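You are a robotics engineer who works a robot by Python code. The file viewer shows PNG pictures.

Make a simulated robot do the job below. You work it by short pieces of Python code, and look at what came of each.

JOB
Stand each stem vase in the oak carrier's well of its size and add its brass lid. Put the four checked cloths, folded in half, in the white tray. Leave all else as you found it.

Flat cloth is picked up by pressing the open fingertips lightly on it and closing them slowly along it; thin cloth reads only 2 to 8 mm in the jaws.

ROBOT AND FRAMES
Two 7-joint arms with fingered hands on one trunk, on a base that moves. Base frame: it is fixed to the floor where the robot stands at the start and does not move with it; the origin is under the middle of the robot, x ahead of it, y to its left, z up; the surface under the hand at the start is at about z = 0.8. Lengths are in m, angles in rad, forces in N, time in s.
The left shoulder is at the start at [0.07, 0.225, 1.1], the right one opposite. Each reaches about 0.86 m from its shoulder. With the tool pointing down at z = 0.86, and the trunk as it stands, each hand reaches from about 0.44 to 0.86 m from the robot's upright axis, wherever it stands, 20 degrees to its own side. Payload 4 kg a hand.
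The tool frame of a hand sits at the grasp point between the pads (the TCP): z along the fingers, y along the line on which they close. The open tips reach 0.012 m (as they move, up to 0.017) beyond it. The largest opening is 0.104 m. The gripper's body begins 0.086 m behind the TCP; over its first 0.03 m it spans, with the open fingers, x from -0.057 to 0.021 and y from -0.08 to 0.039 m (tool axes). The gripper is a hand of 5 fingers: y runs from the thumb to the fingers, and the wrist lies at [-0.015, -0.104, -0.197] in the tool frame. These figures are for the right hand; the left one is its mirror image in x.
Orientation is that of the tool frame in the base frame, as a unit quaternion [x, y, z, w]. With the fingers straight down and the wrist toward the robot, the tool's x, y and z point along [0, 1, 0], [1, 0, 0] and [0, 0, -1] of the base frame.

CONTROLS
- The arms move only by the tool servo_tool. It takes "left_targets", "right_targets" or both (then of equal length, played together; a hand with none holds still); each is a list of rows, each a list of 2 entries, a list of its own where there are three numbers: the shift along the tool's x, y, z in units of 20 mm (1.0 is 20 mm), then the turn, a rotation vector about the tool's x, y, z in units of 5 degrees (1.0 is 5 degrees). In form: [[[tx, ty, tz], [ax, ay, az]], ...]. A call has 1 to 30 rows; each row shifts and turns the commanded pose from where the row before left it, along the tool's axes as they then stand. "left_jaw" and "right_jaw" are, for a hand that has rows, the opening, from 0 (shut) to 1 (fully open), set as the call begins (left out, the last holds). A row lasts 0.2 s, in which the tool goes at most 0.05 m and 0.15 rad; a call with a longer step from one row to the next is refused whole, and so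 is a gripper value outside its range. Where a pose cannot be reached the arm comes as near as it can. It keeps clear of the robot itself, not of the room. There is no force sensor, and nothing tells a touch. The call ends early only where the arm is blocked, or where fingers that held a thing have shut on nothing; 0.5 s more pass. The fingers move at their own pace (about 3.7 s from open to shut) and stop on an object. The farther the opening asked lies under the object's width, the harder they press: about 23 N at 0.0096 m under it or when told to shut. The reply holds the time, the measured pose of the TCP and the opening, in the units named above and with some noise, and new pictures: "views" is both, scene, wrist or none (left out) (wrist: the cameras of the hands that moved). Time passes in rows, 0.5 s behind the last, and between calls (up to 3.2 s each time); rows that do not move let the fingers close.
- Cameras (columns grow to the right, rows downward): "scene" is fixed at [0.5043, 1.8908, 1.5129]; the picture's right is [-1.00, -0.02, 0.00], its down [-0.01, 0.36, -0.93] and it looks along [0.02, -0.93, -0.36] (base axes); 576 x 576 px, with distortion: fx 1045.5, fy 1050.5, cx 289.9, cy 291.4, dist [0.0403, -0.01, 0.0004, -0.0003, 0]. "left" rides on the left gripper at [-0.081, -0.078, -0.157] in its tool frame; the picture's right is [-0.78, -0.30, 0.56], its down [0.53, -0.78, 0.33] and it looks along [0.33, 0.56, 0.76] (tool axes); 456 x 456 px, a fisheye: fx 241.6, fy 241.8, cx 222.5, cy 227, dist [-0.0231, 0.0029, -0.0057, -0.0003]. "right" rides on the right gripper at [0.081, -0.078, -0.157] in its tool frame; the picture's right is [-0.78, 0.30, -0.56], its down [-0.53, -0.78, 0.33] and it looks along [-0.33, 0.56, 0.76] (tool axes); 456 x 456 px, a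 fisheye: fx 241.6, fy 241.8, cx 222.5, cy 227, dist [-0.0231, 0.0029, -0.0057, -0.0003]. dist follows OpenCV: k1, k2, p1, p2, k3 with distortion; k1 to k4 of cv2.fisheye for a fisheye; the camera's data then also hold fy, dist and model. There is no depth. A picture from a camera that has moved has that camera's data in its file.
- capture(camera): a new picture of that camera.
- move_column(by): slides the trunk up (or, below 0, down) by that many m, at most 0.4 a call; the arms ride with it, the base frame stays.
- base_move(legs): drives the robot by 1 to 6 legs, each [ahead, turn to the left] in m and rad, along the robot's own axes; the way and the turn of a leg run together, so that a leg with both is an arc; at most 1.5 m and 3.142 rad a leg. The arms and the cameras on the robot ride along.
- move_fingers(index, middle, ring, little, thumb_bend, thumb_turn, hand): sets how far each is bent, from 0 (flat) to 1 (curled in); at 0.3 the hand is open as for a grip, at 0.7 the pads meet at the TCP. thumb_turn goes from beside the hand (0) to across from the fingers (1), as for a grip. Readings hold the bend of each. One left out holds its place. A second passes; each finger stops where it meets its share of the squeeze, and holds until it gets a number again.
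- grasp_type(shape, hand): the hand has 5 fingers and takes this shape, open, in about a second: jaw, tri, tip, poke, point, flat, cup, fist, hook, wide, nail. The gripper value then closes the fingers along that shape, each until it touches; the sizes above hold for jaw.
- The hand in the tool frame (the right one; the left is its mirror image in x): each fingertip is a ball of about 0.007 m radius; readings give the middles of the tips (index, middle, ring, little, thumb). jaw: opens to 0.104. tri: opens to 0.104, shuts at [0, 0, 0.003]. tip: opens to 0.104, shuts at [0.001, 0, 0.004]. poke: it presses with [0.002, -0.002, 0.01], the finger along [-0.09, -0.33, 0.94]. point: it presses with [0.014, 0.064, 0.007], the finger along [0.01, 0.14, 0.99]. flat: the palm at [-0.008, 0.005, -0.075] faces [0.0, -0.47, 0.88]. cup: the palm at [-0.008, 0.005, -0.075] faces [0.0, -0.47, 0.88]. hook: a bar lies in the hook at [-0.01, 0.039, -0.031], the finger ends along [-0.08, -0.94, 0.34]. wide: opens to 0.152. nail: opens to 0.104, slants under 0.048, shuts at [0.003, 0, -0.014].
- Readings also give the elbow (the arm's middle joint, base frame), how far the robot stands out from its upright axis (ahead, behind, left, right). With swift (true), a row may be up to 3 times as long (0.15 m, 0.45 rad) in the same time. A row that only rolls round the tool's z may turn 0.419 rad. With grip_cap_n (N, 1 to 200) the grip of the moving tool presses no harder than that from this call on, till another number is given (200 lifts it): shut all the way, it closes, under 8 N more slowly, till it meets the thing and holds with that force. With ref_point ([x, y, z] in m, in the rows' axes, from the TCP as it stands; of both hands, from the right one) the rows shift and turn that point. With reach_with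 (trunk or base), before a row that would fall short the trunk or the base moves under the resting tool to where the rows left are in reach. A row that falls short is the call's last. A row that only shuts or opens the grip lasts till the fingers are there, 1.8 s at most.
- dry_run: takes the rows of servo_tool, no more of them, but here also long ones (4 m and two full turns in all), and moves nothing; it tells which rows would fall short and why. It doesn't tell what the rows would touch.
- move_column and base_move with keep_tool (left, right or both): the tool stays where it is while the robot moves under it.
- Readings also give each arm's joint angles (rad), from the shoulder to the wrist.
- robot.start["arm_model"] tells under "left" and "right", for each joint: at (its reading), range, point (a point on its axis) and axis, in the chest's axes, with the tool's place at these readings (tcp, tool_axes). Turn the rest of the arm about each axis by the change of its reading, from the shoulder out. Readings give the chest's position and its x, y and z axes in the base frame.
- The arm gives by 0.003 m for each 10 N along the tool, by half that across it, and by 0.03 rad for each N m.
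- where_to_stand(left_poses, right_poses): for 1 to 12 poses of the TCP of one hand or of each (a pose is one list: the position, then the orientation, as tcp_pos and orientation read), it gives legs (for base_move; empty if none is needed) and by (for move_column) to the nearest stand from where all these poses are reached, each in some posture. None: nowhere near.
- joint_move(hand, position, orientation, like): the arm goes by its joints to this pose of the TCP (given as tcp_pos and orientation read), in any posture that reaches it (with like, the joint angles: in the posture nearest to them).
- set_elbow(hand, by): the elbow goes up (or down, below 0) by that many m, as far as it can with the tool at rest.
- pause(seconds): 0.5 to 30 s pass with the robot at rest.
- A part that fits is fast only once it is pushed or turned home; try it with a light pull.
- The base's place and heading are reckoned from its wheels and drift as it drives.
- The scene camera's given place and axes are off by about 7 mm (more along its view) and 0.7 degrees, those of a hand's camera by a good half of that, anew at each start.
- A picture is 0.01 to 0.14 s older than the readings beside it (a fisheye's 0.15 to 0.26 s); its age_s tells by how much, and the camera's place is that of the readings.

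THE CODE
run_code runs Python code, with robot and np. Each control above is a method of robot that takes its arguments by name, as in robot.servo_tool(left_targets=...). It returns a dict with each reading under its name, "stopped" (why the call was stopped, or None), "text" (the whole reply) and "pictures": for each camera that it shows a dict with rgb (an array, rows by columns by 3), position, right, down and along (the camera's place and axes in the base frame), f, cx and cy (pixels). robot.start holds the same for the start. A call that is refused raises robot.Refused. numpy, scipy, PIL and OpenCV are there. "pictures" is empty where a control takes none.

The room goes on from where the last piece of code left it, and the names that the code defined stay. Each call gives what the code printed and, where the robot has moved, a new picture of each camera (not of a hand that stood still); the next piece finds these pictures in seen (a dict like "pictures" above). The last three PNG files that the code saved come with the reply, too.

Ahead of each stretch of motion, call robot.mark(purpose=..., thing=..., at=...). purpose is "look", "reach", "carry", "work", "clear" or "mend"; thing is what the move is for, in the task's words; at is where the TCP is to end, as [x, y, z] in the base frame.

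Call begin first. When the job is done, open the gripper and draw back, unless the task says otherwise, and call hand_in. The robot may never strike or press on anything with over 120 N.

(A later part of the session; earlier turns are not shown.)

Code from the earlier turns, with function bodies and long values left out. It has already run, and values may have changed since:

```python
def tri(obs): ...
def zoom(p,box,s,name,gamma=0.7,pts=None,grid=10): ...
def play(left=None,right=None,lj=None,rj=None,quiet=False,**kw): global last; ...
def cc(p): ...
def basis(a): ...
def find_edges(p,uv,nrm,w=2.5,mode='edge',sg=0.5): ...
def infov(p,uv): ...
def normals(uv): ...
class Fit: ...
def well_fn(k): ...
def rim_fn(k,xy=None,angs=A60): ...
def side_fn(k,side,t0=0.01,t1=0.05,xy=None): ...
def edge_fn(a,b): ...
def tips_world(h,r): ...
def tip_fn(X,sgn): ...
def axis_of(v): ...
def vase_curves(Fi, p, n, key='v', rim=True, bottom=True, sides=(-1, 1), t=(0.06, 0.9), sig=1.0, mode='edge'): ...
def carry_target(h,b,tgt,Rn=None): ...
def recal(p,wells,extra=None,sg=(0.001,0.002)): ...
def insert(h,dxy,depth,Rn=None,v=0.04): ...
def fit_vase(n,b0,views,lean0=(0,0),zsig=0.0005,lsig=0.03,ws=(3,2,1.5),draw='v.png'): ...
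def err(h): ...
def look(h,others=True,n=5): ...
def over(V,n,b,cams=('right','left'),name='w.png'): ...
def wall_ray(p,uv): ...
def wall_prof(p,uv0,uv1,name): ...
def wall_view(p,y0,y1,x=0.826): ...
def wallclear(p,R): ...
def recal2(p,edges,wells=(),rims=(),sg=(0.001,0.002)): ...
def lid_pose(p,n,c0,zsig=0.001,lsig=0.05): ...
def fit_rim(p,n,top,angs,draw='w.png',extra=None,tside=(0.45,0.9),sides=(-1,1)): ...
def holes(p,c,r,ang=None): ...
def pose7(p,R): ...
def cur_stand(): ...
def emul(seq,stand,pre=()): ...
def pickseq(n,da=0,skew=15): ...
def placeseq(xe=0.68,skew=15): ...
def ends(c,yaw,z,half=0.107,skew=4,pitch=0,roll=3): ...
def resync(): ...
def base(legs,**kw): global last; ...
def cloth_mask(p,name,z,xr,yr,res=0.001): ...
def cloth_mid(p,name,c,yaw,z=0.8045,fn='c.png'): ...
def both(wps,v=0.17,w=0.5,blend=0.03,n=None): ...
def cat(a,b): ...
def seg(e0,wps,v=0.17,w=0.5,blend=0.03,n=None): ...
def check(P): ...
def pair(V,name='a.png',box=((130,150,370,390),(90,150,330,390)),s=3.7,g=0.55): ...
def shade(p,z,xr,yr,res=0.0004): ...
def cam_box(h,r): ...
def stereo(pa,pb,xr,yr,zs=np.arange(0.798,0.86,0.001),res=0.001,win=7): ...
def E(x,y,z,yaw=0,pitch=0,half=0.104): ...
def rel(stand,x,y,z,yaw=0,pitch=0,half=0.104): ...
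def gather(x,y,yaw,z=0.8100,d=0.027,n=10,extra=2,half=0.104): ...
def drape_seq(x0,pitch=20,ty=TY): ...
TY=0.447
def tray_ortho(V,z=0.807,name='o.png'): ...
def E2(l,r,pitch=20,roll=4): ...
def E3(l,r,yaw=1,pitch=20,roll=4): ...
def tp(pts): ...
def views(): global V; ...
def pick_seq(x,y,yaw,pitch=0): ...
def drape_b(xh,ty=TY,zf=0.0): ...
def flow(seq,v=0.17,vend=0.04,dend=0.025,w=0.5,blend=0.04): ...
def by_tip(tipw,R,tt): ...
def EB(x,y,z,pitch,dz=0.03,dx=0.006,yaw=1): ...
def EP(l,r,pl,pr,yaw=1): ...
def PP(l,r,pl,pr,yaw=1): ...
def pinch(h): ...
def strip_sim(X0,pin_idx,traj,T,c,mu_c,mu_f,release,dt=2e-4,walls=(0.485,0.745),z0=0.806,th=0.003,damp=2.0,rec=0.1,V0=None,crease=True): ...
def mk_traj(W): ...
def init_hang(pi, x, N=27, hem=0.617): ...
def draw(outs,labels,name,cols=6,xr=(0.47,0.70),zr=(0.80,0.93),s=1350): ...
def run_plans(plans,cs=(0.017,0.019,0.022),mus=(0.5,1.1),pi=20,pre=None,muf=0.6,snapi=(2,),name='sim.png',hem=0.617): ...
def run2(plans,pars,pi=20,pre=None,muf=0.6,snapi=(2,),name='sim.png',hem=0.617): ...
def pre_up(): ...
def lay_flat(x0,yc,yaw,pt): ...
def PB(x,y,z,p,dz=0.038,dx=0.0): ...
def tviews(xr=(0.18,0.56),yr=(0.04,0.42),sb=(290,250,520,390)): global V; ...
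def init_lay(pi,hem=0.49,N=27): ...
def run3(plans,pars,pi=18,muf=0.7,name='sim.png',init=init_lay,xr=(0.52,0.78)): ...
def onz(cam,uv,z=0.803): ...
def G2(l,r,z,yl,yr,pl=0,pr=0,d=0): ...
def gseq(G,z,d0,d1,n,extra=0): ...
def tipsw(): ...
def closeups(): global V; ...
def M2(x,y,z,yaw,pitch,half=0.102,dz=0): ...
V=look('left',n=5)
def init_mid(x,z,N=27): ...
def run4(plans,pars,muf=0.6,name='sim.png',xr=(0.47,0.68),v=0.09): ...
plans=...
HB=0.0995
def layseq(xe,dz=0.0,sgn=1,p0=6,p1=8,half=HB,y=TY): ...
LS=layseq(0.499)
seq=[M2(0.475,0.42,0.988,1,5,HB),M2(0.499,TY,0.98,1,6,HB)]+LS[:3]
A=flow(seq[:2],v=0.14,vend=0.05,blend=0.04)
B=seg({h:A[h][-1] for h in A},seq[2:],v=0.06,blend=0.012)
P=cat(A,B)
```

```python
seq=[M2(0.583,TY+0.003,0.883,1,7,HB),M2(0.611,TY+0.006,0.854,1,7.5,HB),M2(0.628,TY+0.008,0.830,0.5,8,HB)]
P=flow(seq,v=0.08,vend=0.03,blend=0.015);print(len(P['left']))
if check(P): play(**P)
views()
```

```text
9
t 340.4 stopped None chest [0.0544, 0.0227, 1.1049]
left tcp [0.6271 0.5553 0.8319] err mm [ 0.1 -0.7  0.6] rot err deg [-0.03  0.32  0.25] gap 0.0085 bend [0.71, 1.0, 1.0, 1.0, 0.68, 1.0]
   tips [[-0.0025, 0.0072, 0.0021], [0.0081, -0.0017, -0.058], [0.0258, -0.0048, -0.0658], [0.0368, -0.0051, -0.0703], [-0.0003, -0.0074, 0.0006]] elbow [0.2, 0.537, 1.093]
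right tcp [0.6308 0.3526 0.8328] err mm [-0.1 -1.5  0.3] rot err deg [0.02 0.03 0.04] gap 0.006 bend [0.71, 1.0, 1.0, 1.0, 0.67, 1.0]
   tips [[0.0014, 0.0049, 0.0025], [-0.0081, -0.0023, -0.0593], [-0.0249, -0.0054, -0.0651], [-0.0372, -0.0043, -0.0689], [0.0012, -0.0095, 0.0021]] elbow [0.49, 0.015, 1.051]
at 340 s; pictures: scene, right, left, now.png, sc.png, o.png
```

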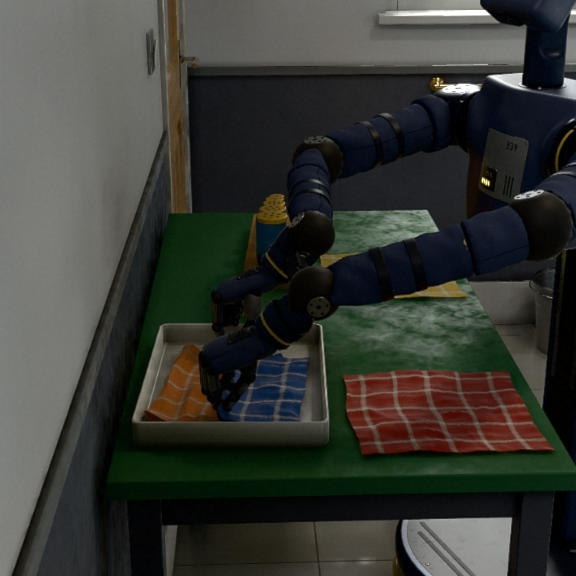

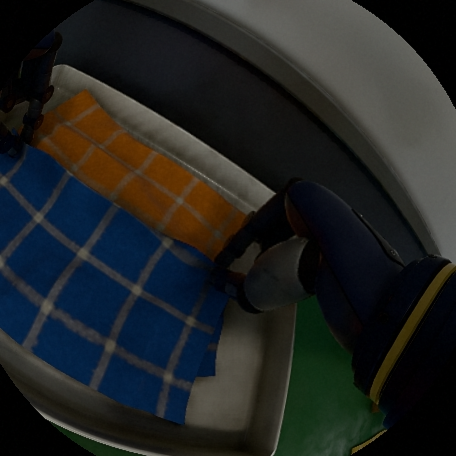

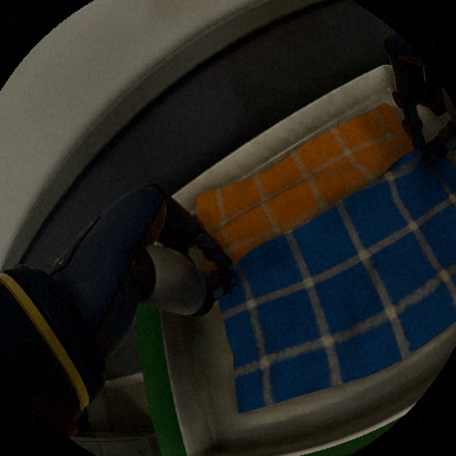

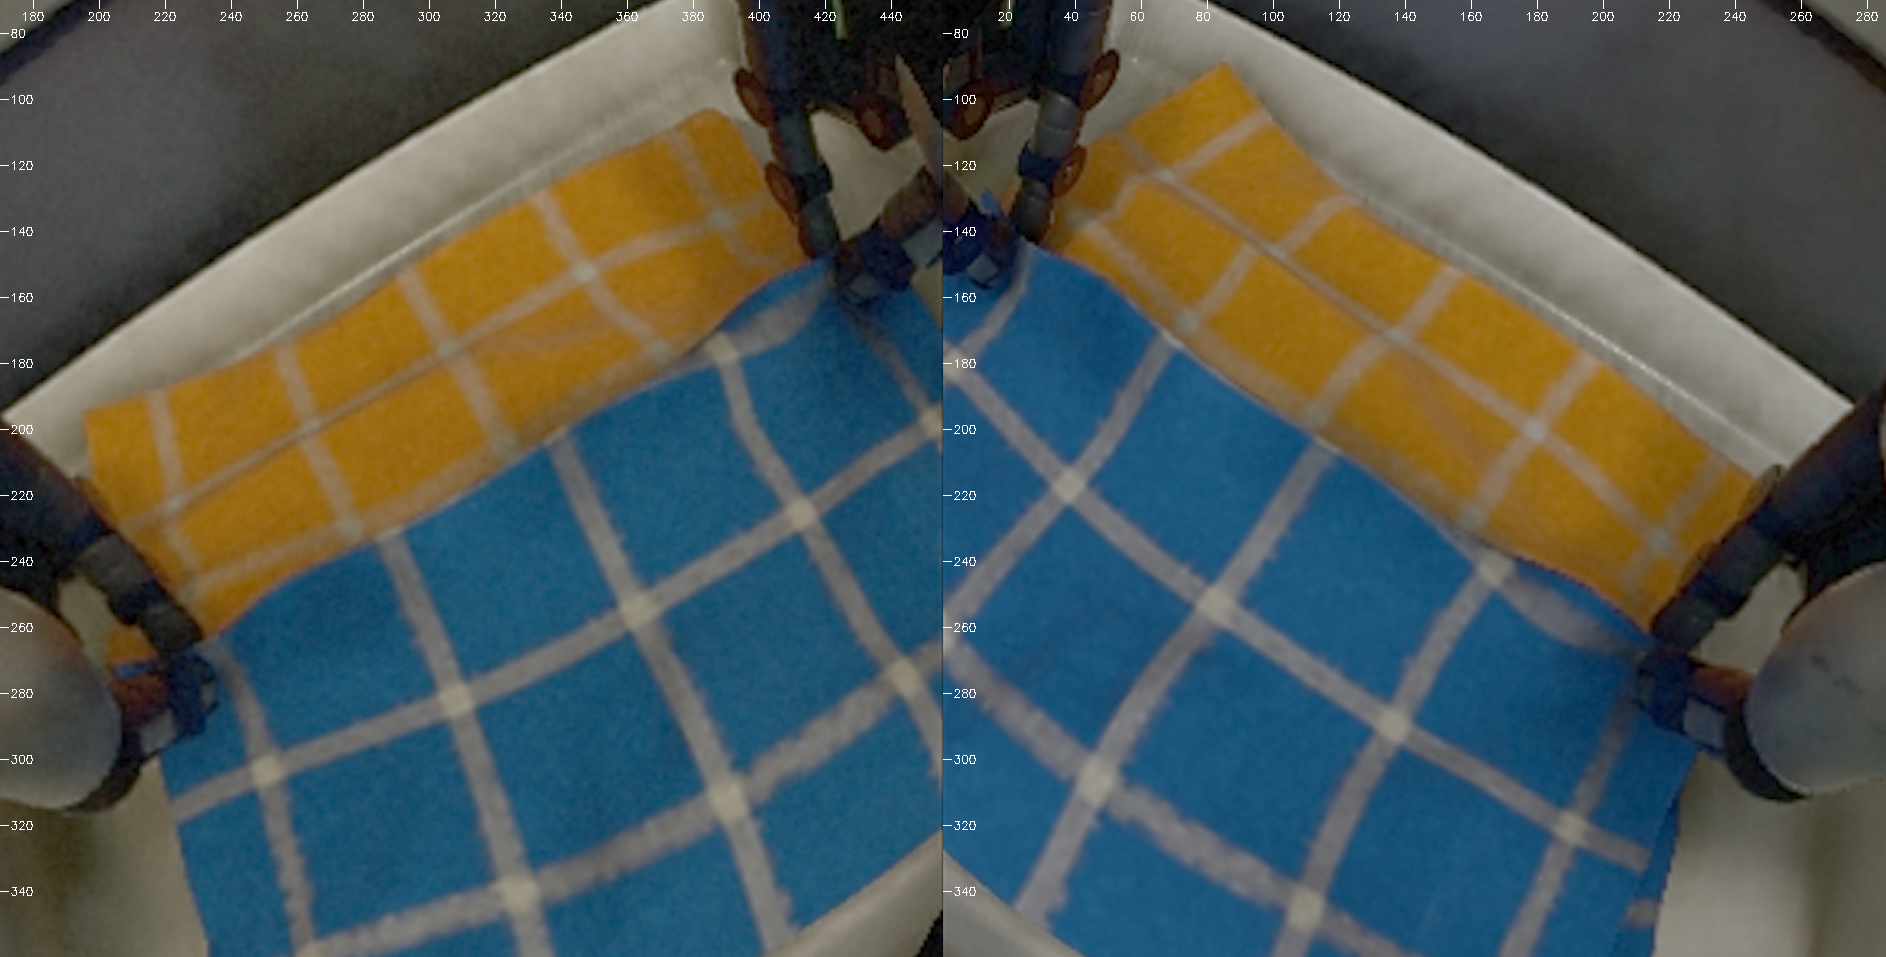

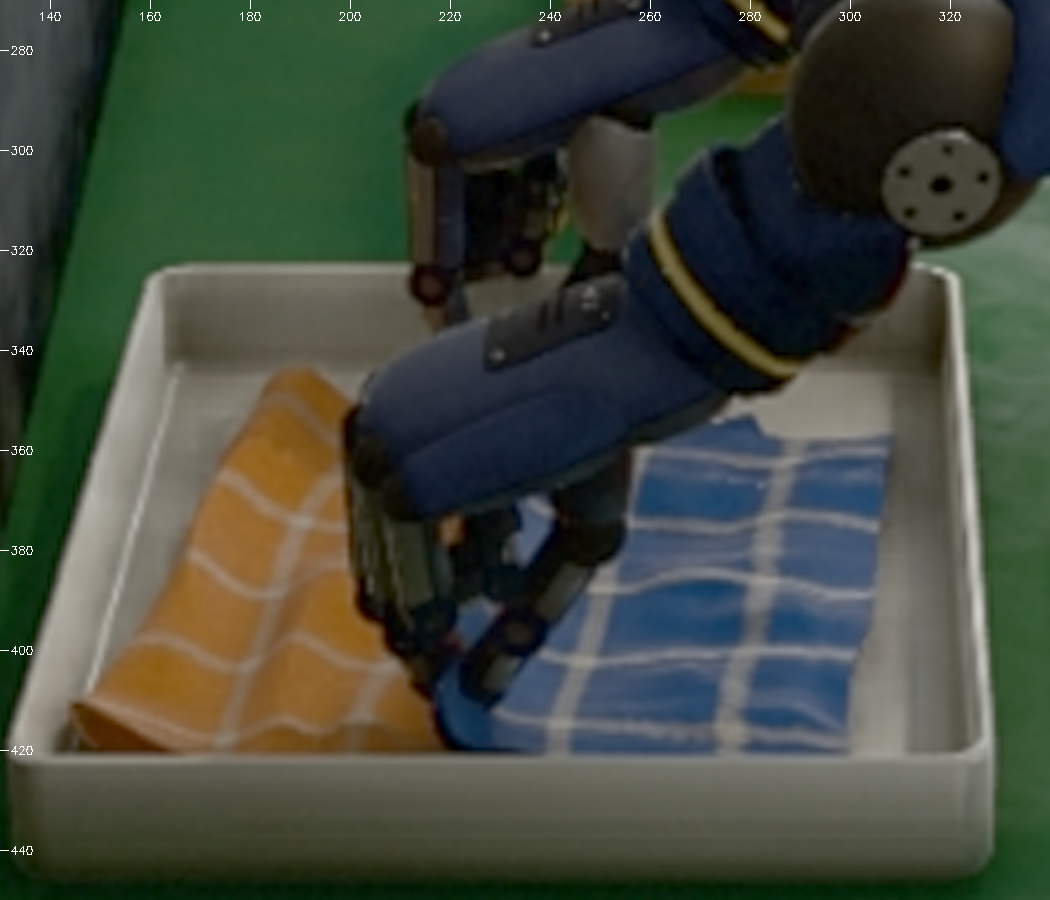

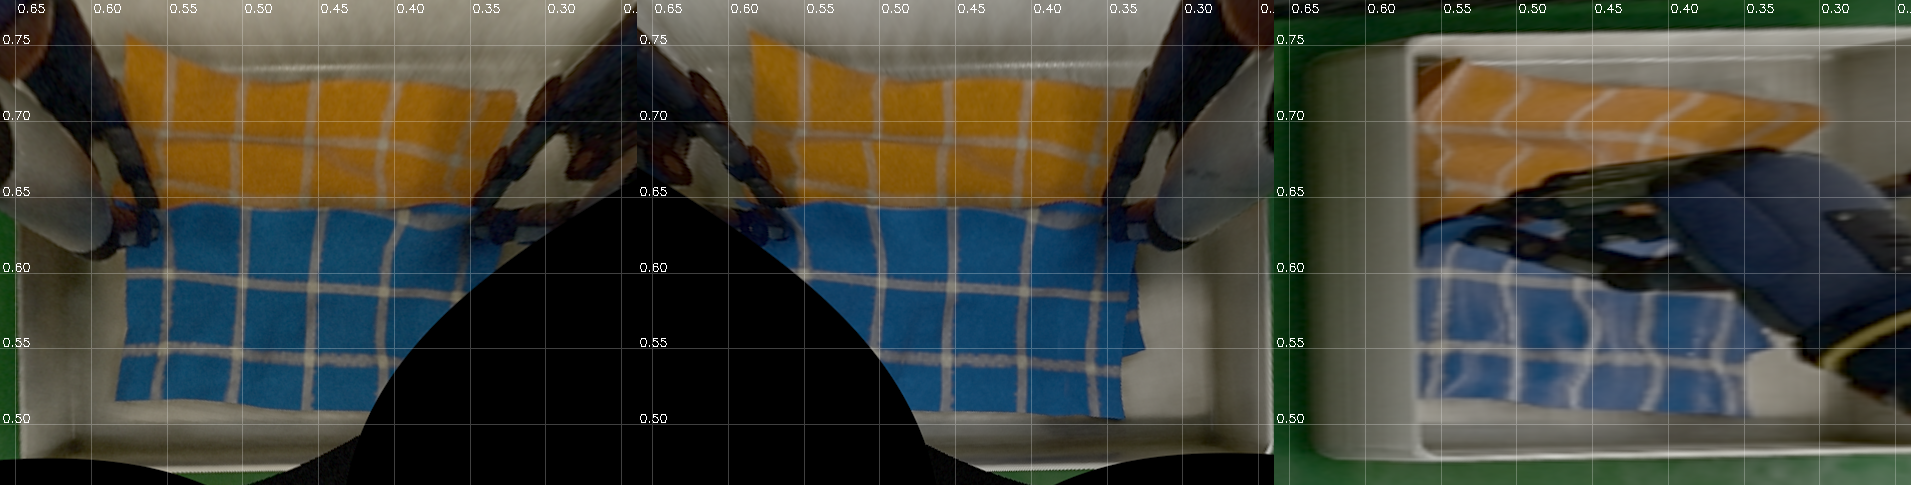

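```python
def init_off(x,z,pi,N=27):
    l=0.263/(N-1);P=np.zeros((N,2));P[pi]=[x,z]
    for k in range(1,pi+1): P[pi-k]=[x-0.002-0.003*np.sin(min(k,12)/12*np.pi),z-k*l]
    for k in range(1,N-pi): P[pi+k]=[x+0.002+0.003*np.sin(min(k,12)/12*np.pi),z-k*l]
    return P
def run5(plans,pars,muf=0.6,name='sim.png',xr=(0.48,0.68),v=0.08):
    W=[];lab=[];C=[];MU=[];X0=[];REL=[];FR=[];TS=[];PI=[]
    for nm,pl in plans.items():
        for pi,c,mu,fr in pars:
            P0=init_off(*pl[0],pi);p=P0[pi];w=[(0,*p),(0.4,*p)];ts=[]
            for q in pl[1:]:
                w.append((w[-1][0]+np.hypot(q[0]-w[-1][1],q[1]-w[-1][2])/v+1e-3,*q));ts.append(w[-1][0])
            REL.append(w[-1][0]+0.5);TS.append([ts[2]+0.1,REL[-1]-0.1]);w.append((11,*w[-1][1:]))
            W.append(w);lab.append('%s pi%d c%.0f mu%.1f'%(nm,pi,c*1000,mu));C.append(c);MU.append(mu);X0.append(P0);FR.append(fr);PI.append(pi)
    o=strip_sim(np.array(X0),np.array(PI),mk_traj(W),max(REL)+0.9,np.array(C),np.array(MU),muf,np.array(REL),rec=0.05,fr=np.array(FR))
    TS=np.array(TS);outs=[np.array([o[int(TS[k,j]/0.05),k] for k in range(len(W))]) for j in range(TS.shape[1])]+[o[-1]]
    draw(outs,lab,name,cols=len(pars),xr=xr,s=1600)
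    for k in range(len(W)): print(lab[k],'near-layer end %.3f far-layer end %.3f  diff %.0f fold %.3f top %.3f'%(o[-1][k,0,0],o[-1][k,-1,0],1000*(o[-1][k,0,0]-o[-1][k,-1,0]),o[-1][k,:,0].min(),o[-1][k,:,1].max()))
plans={'shallow':[(0.645,0.985),(0.642,0.962),(0.62,0.934),(0.59,0.914),(0.56,0.887),(0.535,0.86),(0.52,0.835)],
'mid':[(0.645,0.985),(0.641,0.955),(0.625,0.925),(0.60,0.902),(0.57,0.877),(0.545,0.855),(0.525,0.835)],
'steep':[(0.645,0.985),(0.641,0.955),(0.633,0.92),(0.615,0.89),(0.585,0.868),(0.555,0.85),(0.535,0.835)]}
run5(plans,[(13,0.016,1.0,0.05),(13,0.022,1.0,0.05),(14,0.018,1.0,0.05),(15,0.016,1.0,0.05),(15,0.022,1.0,0.05),(15,0.026,0.6,0.1)])
```

```text
shallow pi13 c16 mu1.0 near-layer end 0.619 far-layer end 0.632  diff -13 fold 0.499 top 0.819
shallow pi13 c22 mu1.0 near-layer end 0.618 far-layer end 0.638  diff -20 fold 0.503 top 0.825
shallow pi14 c18 mu1.0 near-layer end 0.632 far-layer end 0.627  diff 5 fold 0.503 top 0.821
shallow pi15 c16 mu1.0 near-layer end 0.639 far-layer end 0.611  diff 28 fold 0.498 top 0.819
shallow pi15 c22 mu1.0 near-layer end 0.641 far-layer end 0.615  diff 26 fold 0.503 top 0.825
shallow pi15 c26 mu0.6 near-layer end 0.640 far-layer end 0.621  diff 19 fold 0.507 top 0.829
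mid pi13 c16 mu1.0 near-layer end 0.632 far-layer end 0.645  diff -13 fold 0.512 top 0.819
mid pi13 c22 mu1.0 near-layer end 0.630 far-layer end 0.647  diff -17 fold 0.514 top 0.825
mid pi14 c18 mu1.0 near-layer end 0.635 far-layer end 0.633  diff 2 fold 0.507 top 0.821
mid pi15 c16 mu1.0 near-layer end 0.639 far-layer end 0.625  diff 14 fold 0.506 top 0.819
mid pi15 c22 mu1.0 near-layer end 0.638 far-layer end 0.625  diff 13 fold 0.507 top 0.826
mid pi15 c26 mu0.6 near-layer end 0.638 far-layer end 0.624  diff 14 fold 0.508 top 0.828
steep pi13 c16 mu1.0 near-layer end 0.637 far-layer end 0.651  diff -15 fold 0.517 top 0.820
steep pi13 c22 mu1.0 near-layer end 0.632 far-layer end 0.654  diff -22 fold 0.518 top 0.825
steep pi14 c18 mu1.0 near-layer end 0.635 far-layer end 0.644  diff -10 fold 0.514 top 0.822
steep pi15 c16 mu1.0 near-layer end 0.639 far-layer end 0.635  diff 5 fold 0.509 top 0.820
steep pi15 c22 mu1.0 near-layer end 0.638 far-layer end 0.633  diff 5 fold 0.510 top 0.825
steep pi15 c26 mu0.6 near-layer end 0.638 far-layer end 0.633  diff 5 fold 0.512 top 0.829
at 340 s; pictures: sim.png
```

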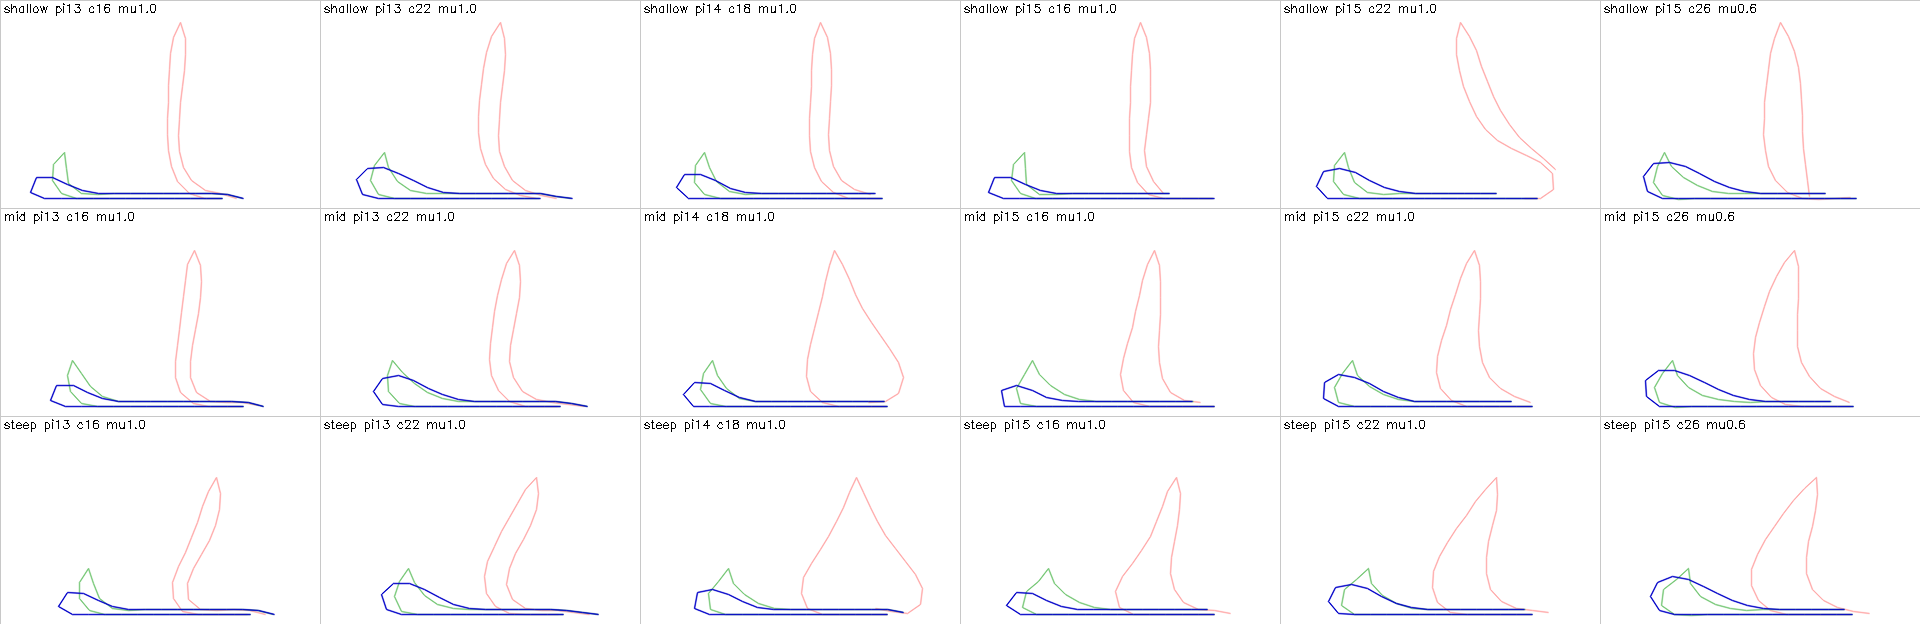

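```python
robot.mark(purpose='mend',thing='blue checked cloth',at=[0.519,0.447,0.832])
YL=TY+0.002
up=[M2(0.603,YL+0.004,0.875,1,7,HB),M2(0.598,YL,0.945,1,8,HB),M2(0.632,YL,0.978,1,10,HB)]
dn=[M2(0.631,YL,0.952,1,10,HB),M2(0.613,YL,0.923,1,8,HB),M2(0.587,YL,0.898,1,6,HB)]
rest=[M2(0.557,YL,0.872,1,3,HB),M2(0.534,YL,0.849,1,0,HB),M2(0.520,YL,0.832,1,-2,HB)]
print(emul(up+dn+rest,cur_stand()))
A=flow(up,v=0.12,vend=0.04,blend=0.03)
B=seg({h:A[h][-1] for h in A},dn,v=0.06,blend=0.012)
P=cat(A,B);print(len(A['left']),len(B['left']))
if check(P): play(**P)
views()
```

```text
OK
9 11
t 344.6 stopped None chest [0.0545, 0.0228, 1.1029]
left tcp [0.5855 0.5503 0.8997] err mm [0.3 0.3 0.4] rot err deg [ 0.04 -0.12  0.19] gap 0.0085 bend [0.71, 1.0, 1.0, 1.0, 0.68, 1.0]
   tips [[-0.0025, 0.0072, 0.0021], [0.0081, -0.0017, -0.058], [0.0258, -0.0048, -0.0658], [0.0368, -0.0051, -0.0703], [-0.0003, -0.0074, 0.0006]] elbow [0.156, 0.5579, 1.143]
right tcp [0.591 0.347 0.901] err mm [ 0.2 -1.1  0.6] rot err deg [ 0.02 -0.2  -0.16] gap 0.006 bend [0.71, 1.0, 1.0, 1.0, 0.67, 1.0]
   tips [[0.0014, 0.0049, 0.0025], [-0.0081, -0.0023, -0.0593], [-0.0249, -0.0054, -0.0651], [-0.0372, -0.0043, -0.0689], [0.0012, -0.0095, 0.0021]] elbow [0.499, 0.007, 1.084]
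at 345 s; pictures: scene, right, left, now.png, sc.png, o.png
```

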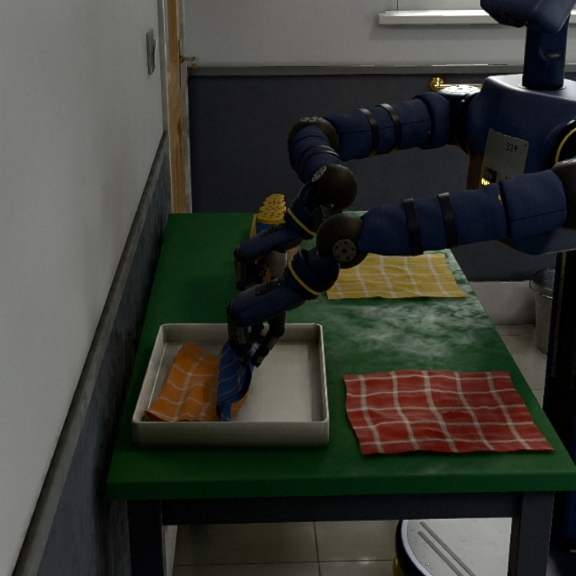

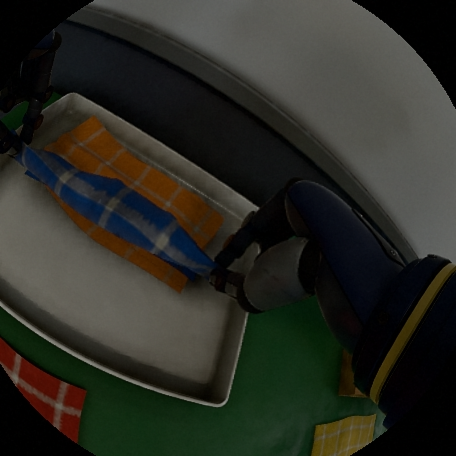

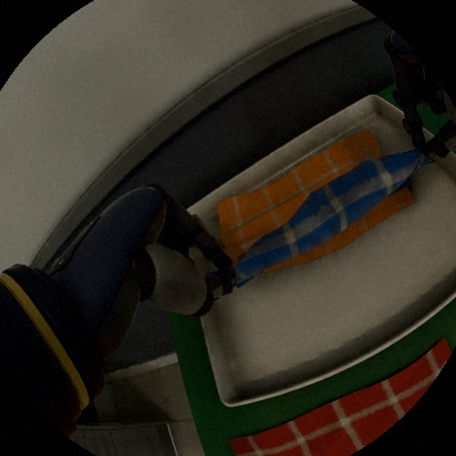

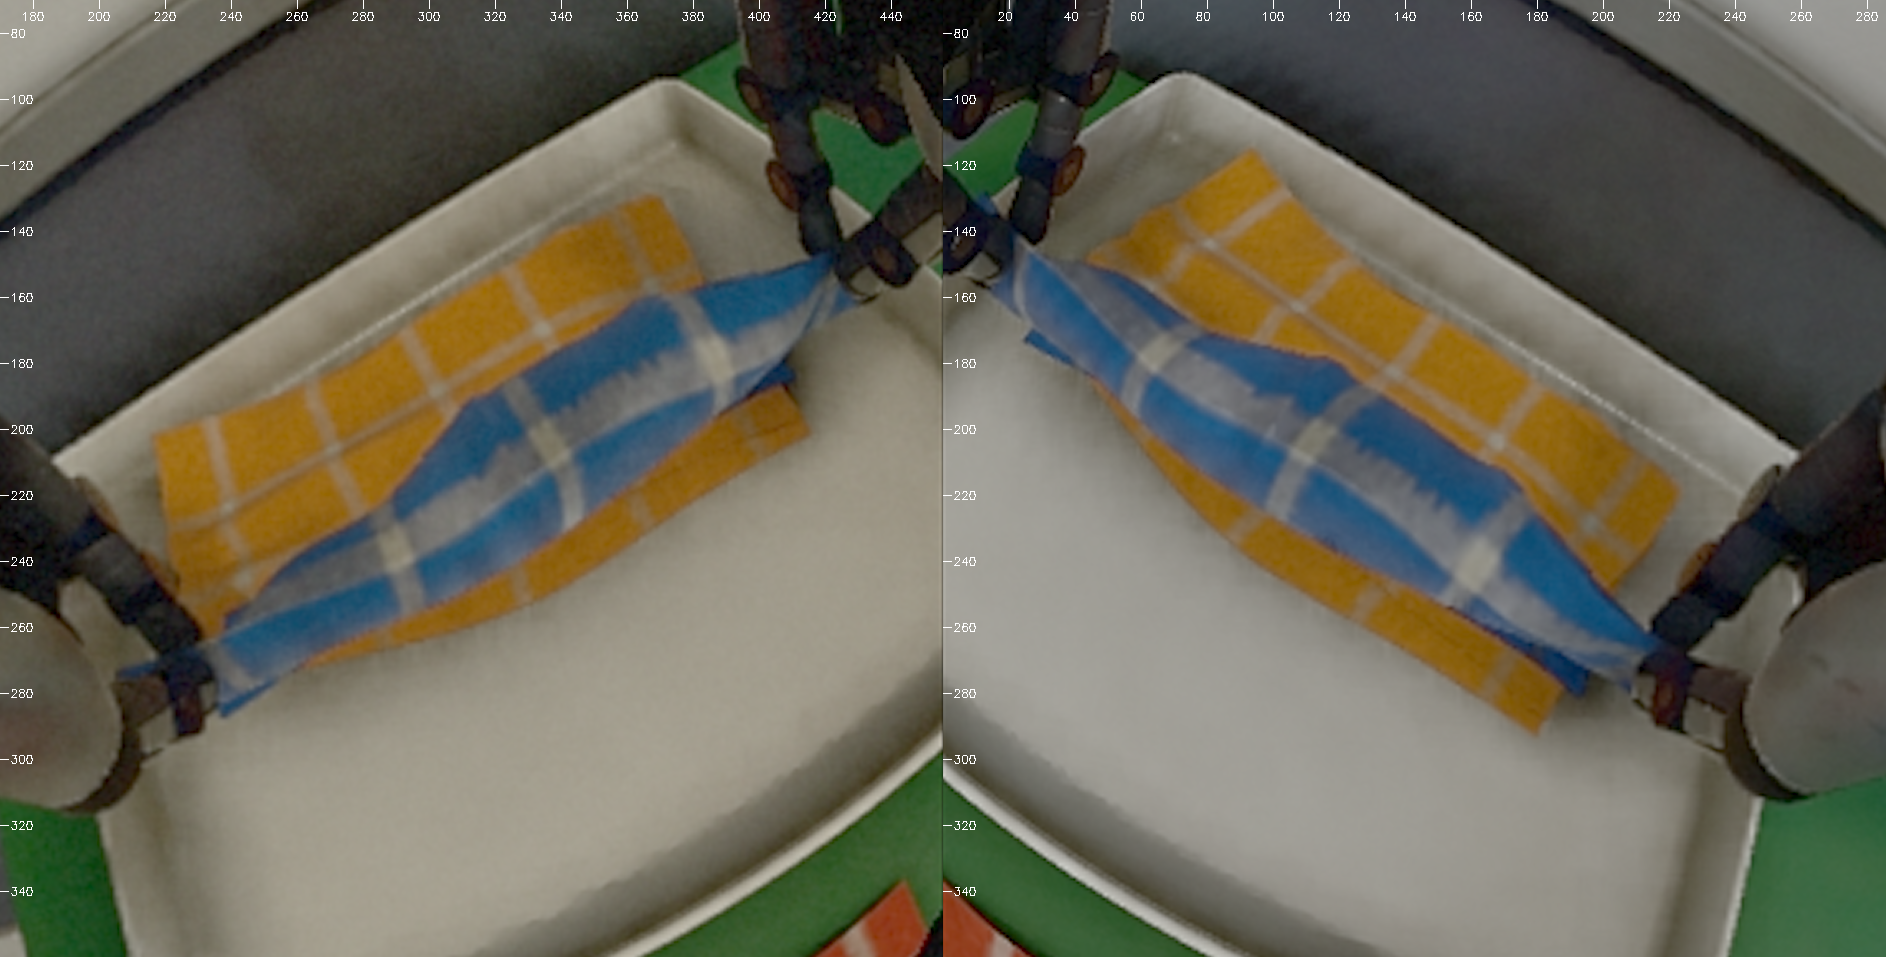

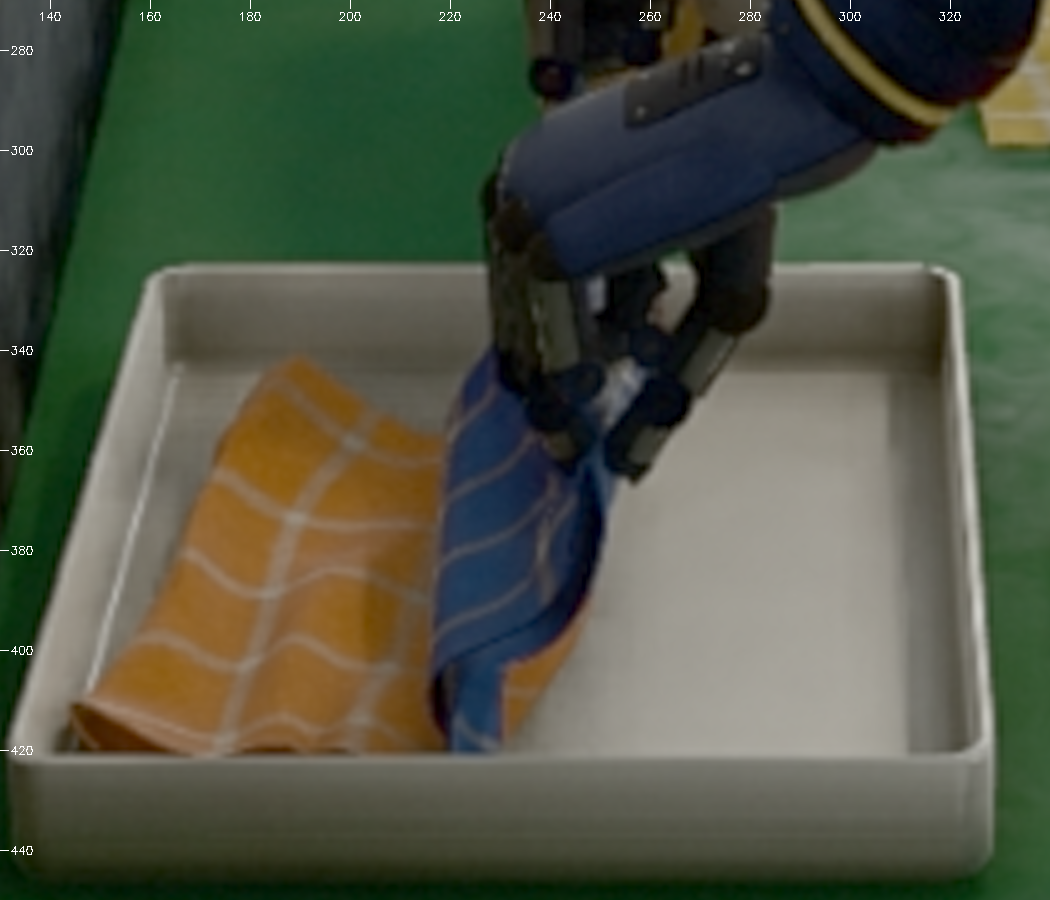

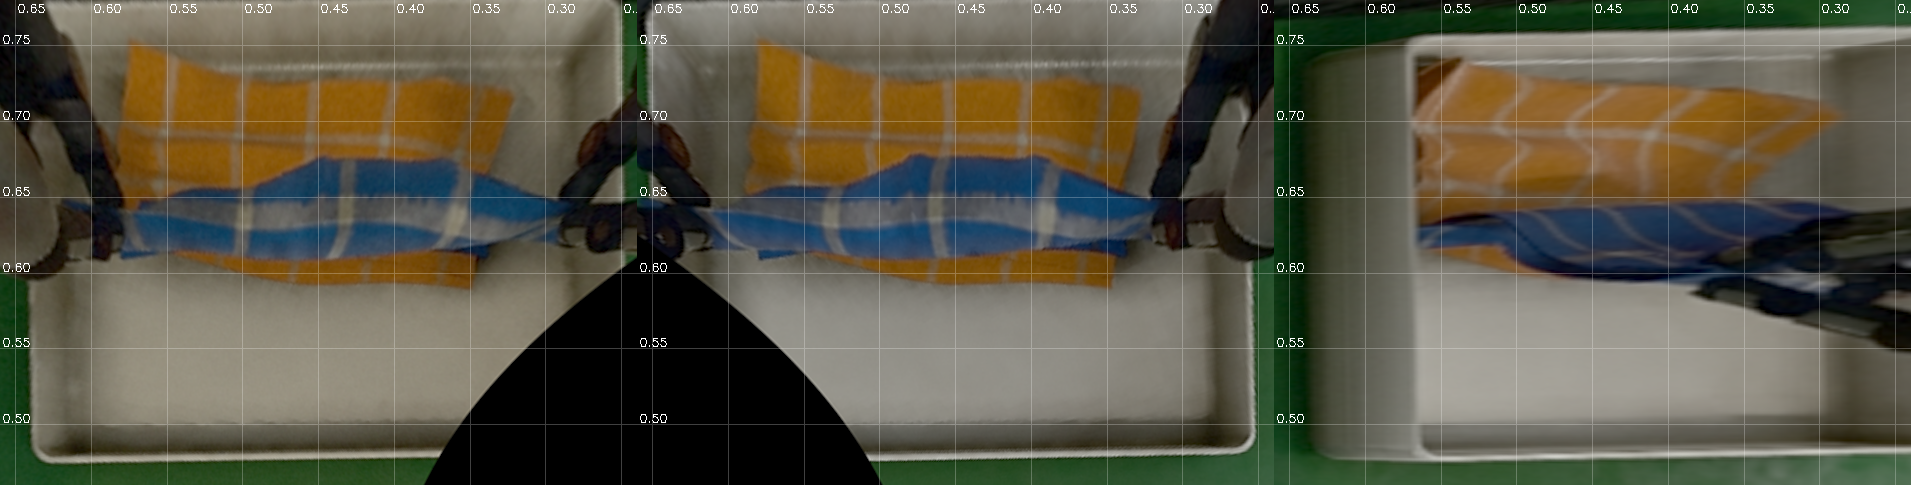

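```python
up=[M2(0.612,YL,0.975,1,9,HB),M2(0.655,YL,1.0,1,14,HB)]
P=flow(up,v=0.12,vend=0.04,blend=0.03);print(len(P['left']))
if check(P): play(**P)
views();zoom(V['scene'],(150,270,290,430),7,'sc.png',0.5,grid=10);print(pinch('left'),pinch('right'))
```

```text
8
t 346.8 stopped None chest [0.0545, 0.023, 1.1031]
left tcp [0.6538 0.5499 1.0021] err mm [ 0.8 -0.1  0.9] rot err deg [-0.21  0.06  0.04] gap 0.0085 bend [0.71, 1.0, 1.0, 1.0, 0.68, 1.0]
   tips [[-0.0025, 0.0072, 0.0021], [0.0081, -0.0017, -0.058], [0.0258, -0.0048, -0.0658], [0.0368, -0.0051, -0.0703], [-0.0003, -0.0074, 0.0006]] elbow [0.197, 0.533, 1.163]
right tcp [0.6591 0.3469 1.003 ] err mm [ 0.6 -1.2  0.3] rot err deg [-0.03 -0.02 -0.03] gap 0.006 bend [0.71, 1.0, 1.0, 1.0, 0.67, 1.0]
   tips [[0.0014, 0.0049, 0.0025], [-0.0081, -0.0023, -0.0593], [-0.0249, -0.0054, -0.0651], [-0.0372, -0.0043, -0.0689], [0.0012, -0.0095, 0.0021]] elbow [0.498, 0.0061, 1.138]
[0.654  0.5484 1.0009] [0.6574 0.3483 1.0003]
at 348 s; pictures: scene, right, left, now.png, o.png, sc.png
```

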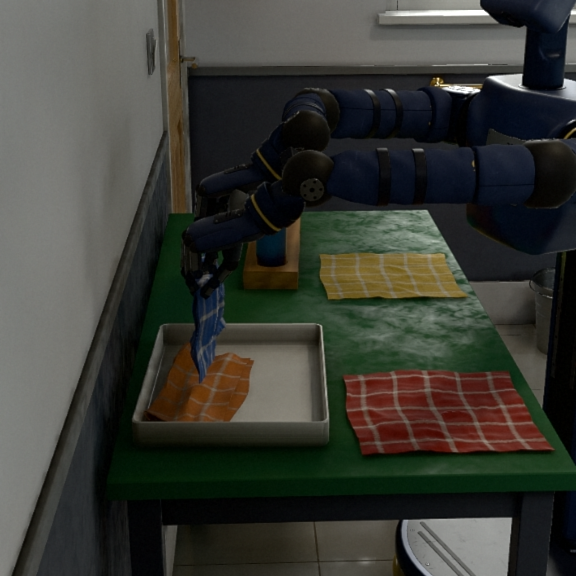

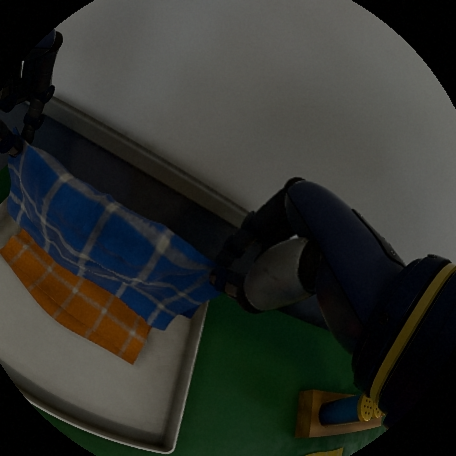

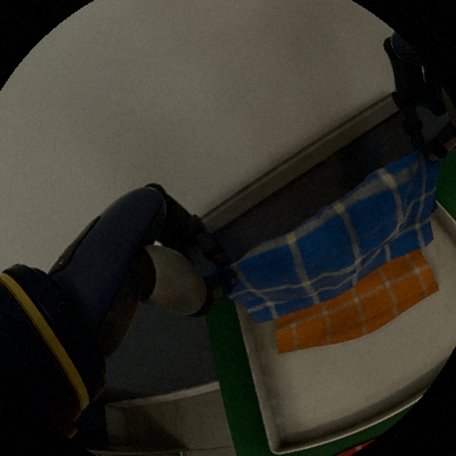

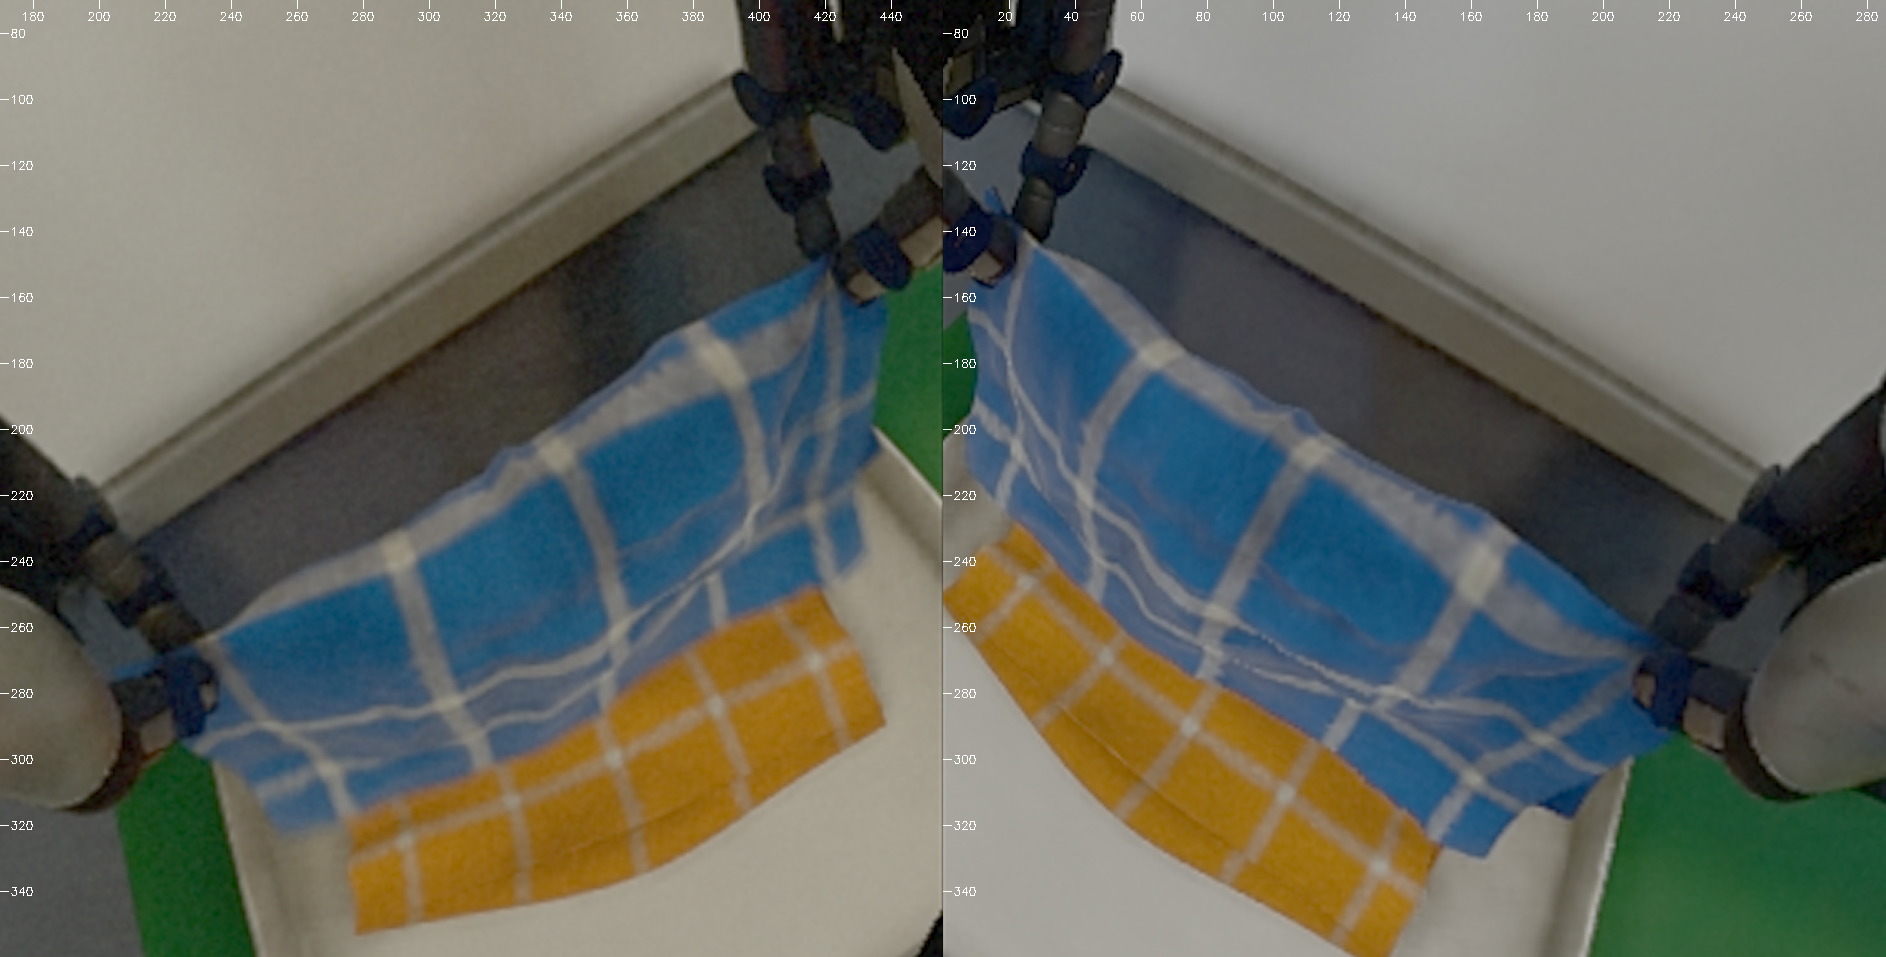

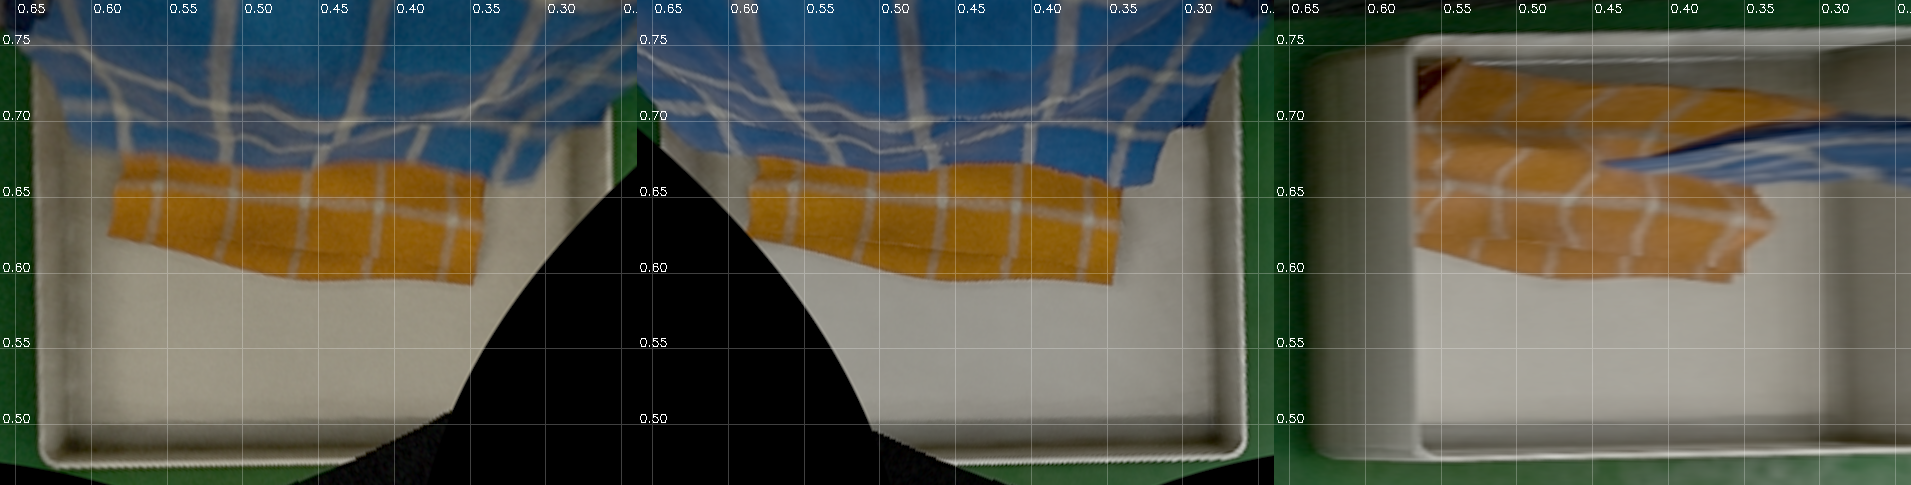

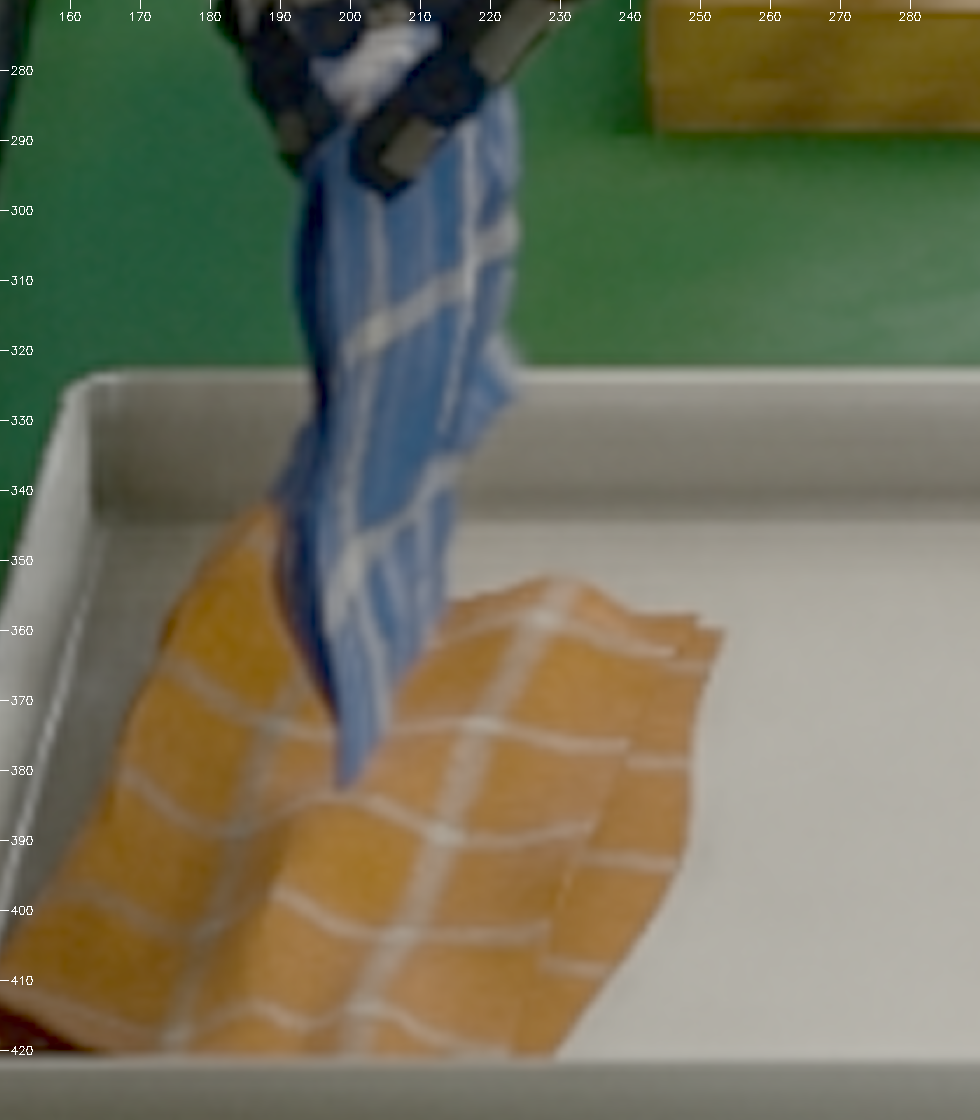

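```python
tp({'nearR':((432,238),(164,330)),'farR':((436,207),(191,318)),'nearL':((257,325),(8,215)),'edge3':((354,282),(80,276)),'edge4':((388,260),(117,297)),'or_s_R':((417,270),(133,333)),'or_s_M':((356,299),(75,290)),'or_s_2':((325,312),(49,269))})
cs=cc(V['scene']);cl=cc(V['left']);cr=cc(V['right'])
print(tri([(cs,(199,383)),(cl,(257,325))]),tri([(cs,(225,325)),(cr,(164,330))]))
```

```text
nearR [0.6431 0.3338 0.858 ] [array([0.1, 0.2]), array([ 0.1, -0.2])]
farR [0.6604 0.316  0.8891] [array([0. , 0.1]), array([ 0. , -0.1])]
nearL [0.6644 0.5953 0.8471] [array([0.3, 0.6]), array([ 0.3, -0.5])]
edge3 [0.6494 0.4548 0.8663] [array([0.4, 0.8]), array([ 0.4, -0.8])]
edge4 [0.6518 0.4039 0.8637] [array([0.3, 0.5]), array([ 0.2, -0.5])]
or_s_R [0.635  0.3607 0.8109] [array([0.1, 0.1]), array([ 0. , -0.1])]
or_s_M [0.6486 0.4587 0.8098] [array([0.1, 0.2]), array([ 0.1, -0.2])]
or_s_2 [0.6516 0.5056 0.8142] [array([0.2, 0.5]), array([ 0.2, -0.5])]
(array([0.6544, 0.5831, 0.8782]), [array([1.5, 0.6]), array([-0.6, -1.7])]) (array([0.6404, 0.3353, 0.8624]), [array([-0.4, -0.2]), array([-0.3,  0.5])])
at 348 s; pictures: none, as the robot has not moved
```

```python
dn=[M2(0.662,YL,0.966,1,13,HB),M2(0.648,YL,0.951,1,12,HB),M2(0.617,YL,0.937,1,9,HB),M2(0.600,YL,0.916,1,7,HB),M2(0.583,YL,0.896,1,6,HB)]
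P=flow(dn,v=0.06,vend=0.04,blend=0.01);print(len(P['left']))
if check(P): play(**P)
views();zoom(V['scene'],(170,300,290,430),8,'sc.png',0.45,grid=10);
```

```text
13
t 351.0 stopped None chest [0.0545, 0.0228, 1.1029]
left tcp [0.5817 0.5499 0.8979] err mm [ 0.5 -0.1  0.6] rot err deg [-0.12 -0.13  0.1 ] gap 0.0085 bend [0.71, 1.0, 1.0, 1.0, 0.68, 1.0]
   tips [[-0.0025, 0.0072, 0.0021], [0.0081, -0.0017, -0.058], [0.0258, -0.0048, -0.0658], [0.0368, -0.0051, -0.0703], [-0.0003, -0.0074, 0.0006]] elbow [0.152, 0.56, 1.14]
right tcp [0.5866 0.3469 0.8986] err mm [-0.2 -1.2  0.2] rot err deg [ 0.   -0.2   0.08] gap 0.006 bend [0.71, 1.0, 1.0, 1.0, 0.67, 1.0]
   tips [[0.0014, 0.0049, 0.0025], [-0.0081, -0.0023, -0.0593], [-0.0249, -0.0054, -0.0651], [-0.0372, -0.0043, -0.0689], [0.0012, -0.0095, 0.0021]] elbow [0.499, 0.007, 1.081]
at 351 s; pictures: scene, right, left, now.png, o.png, sc.png
```

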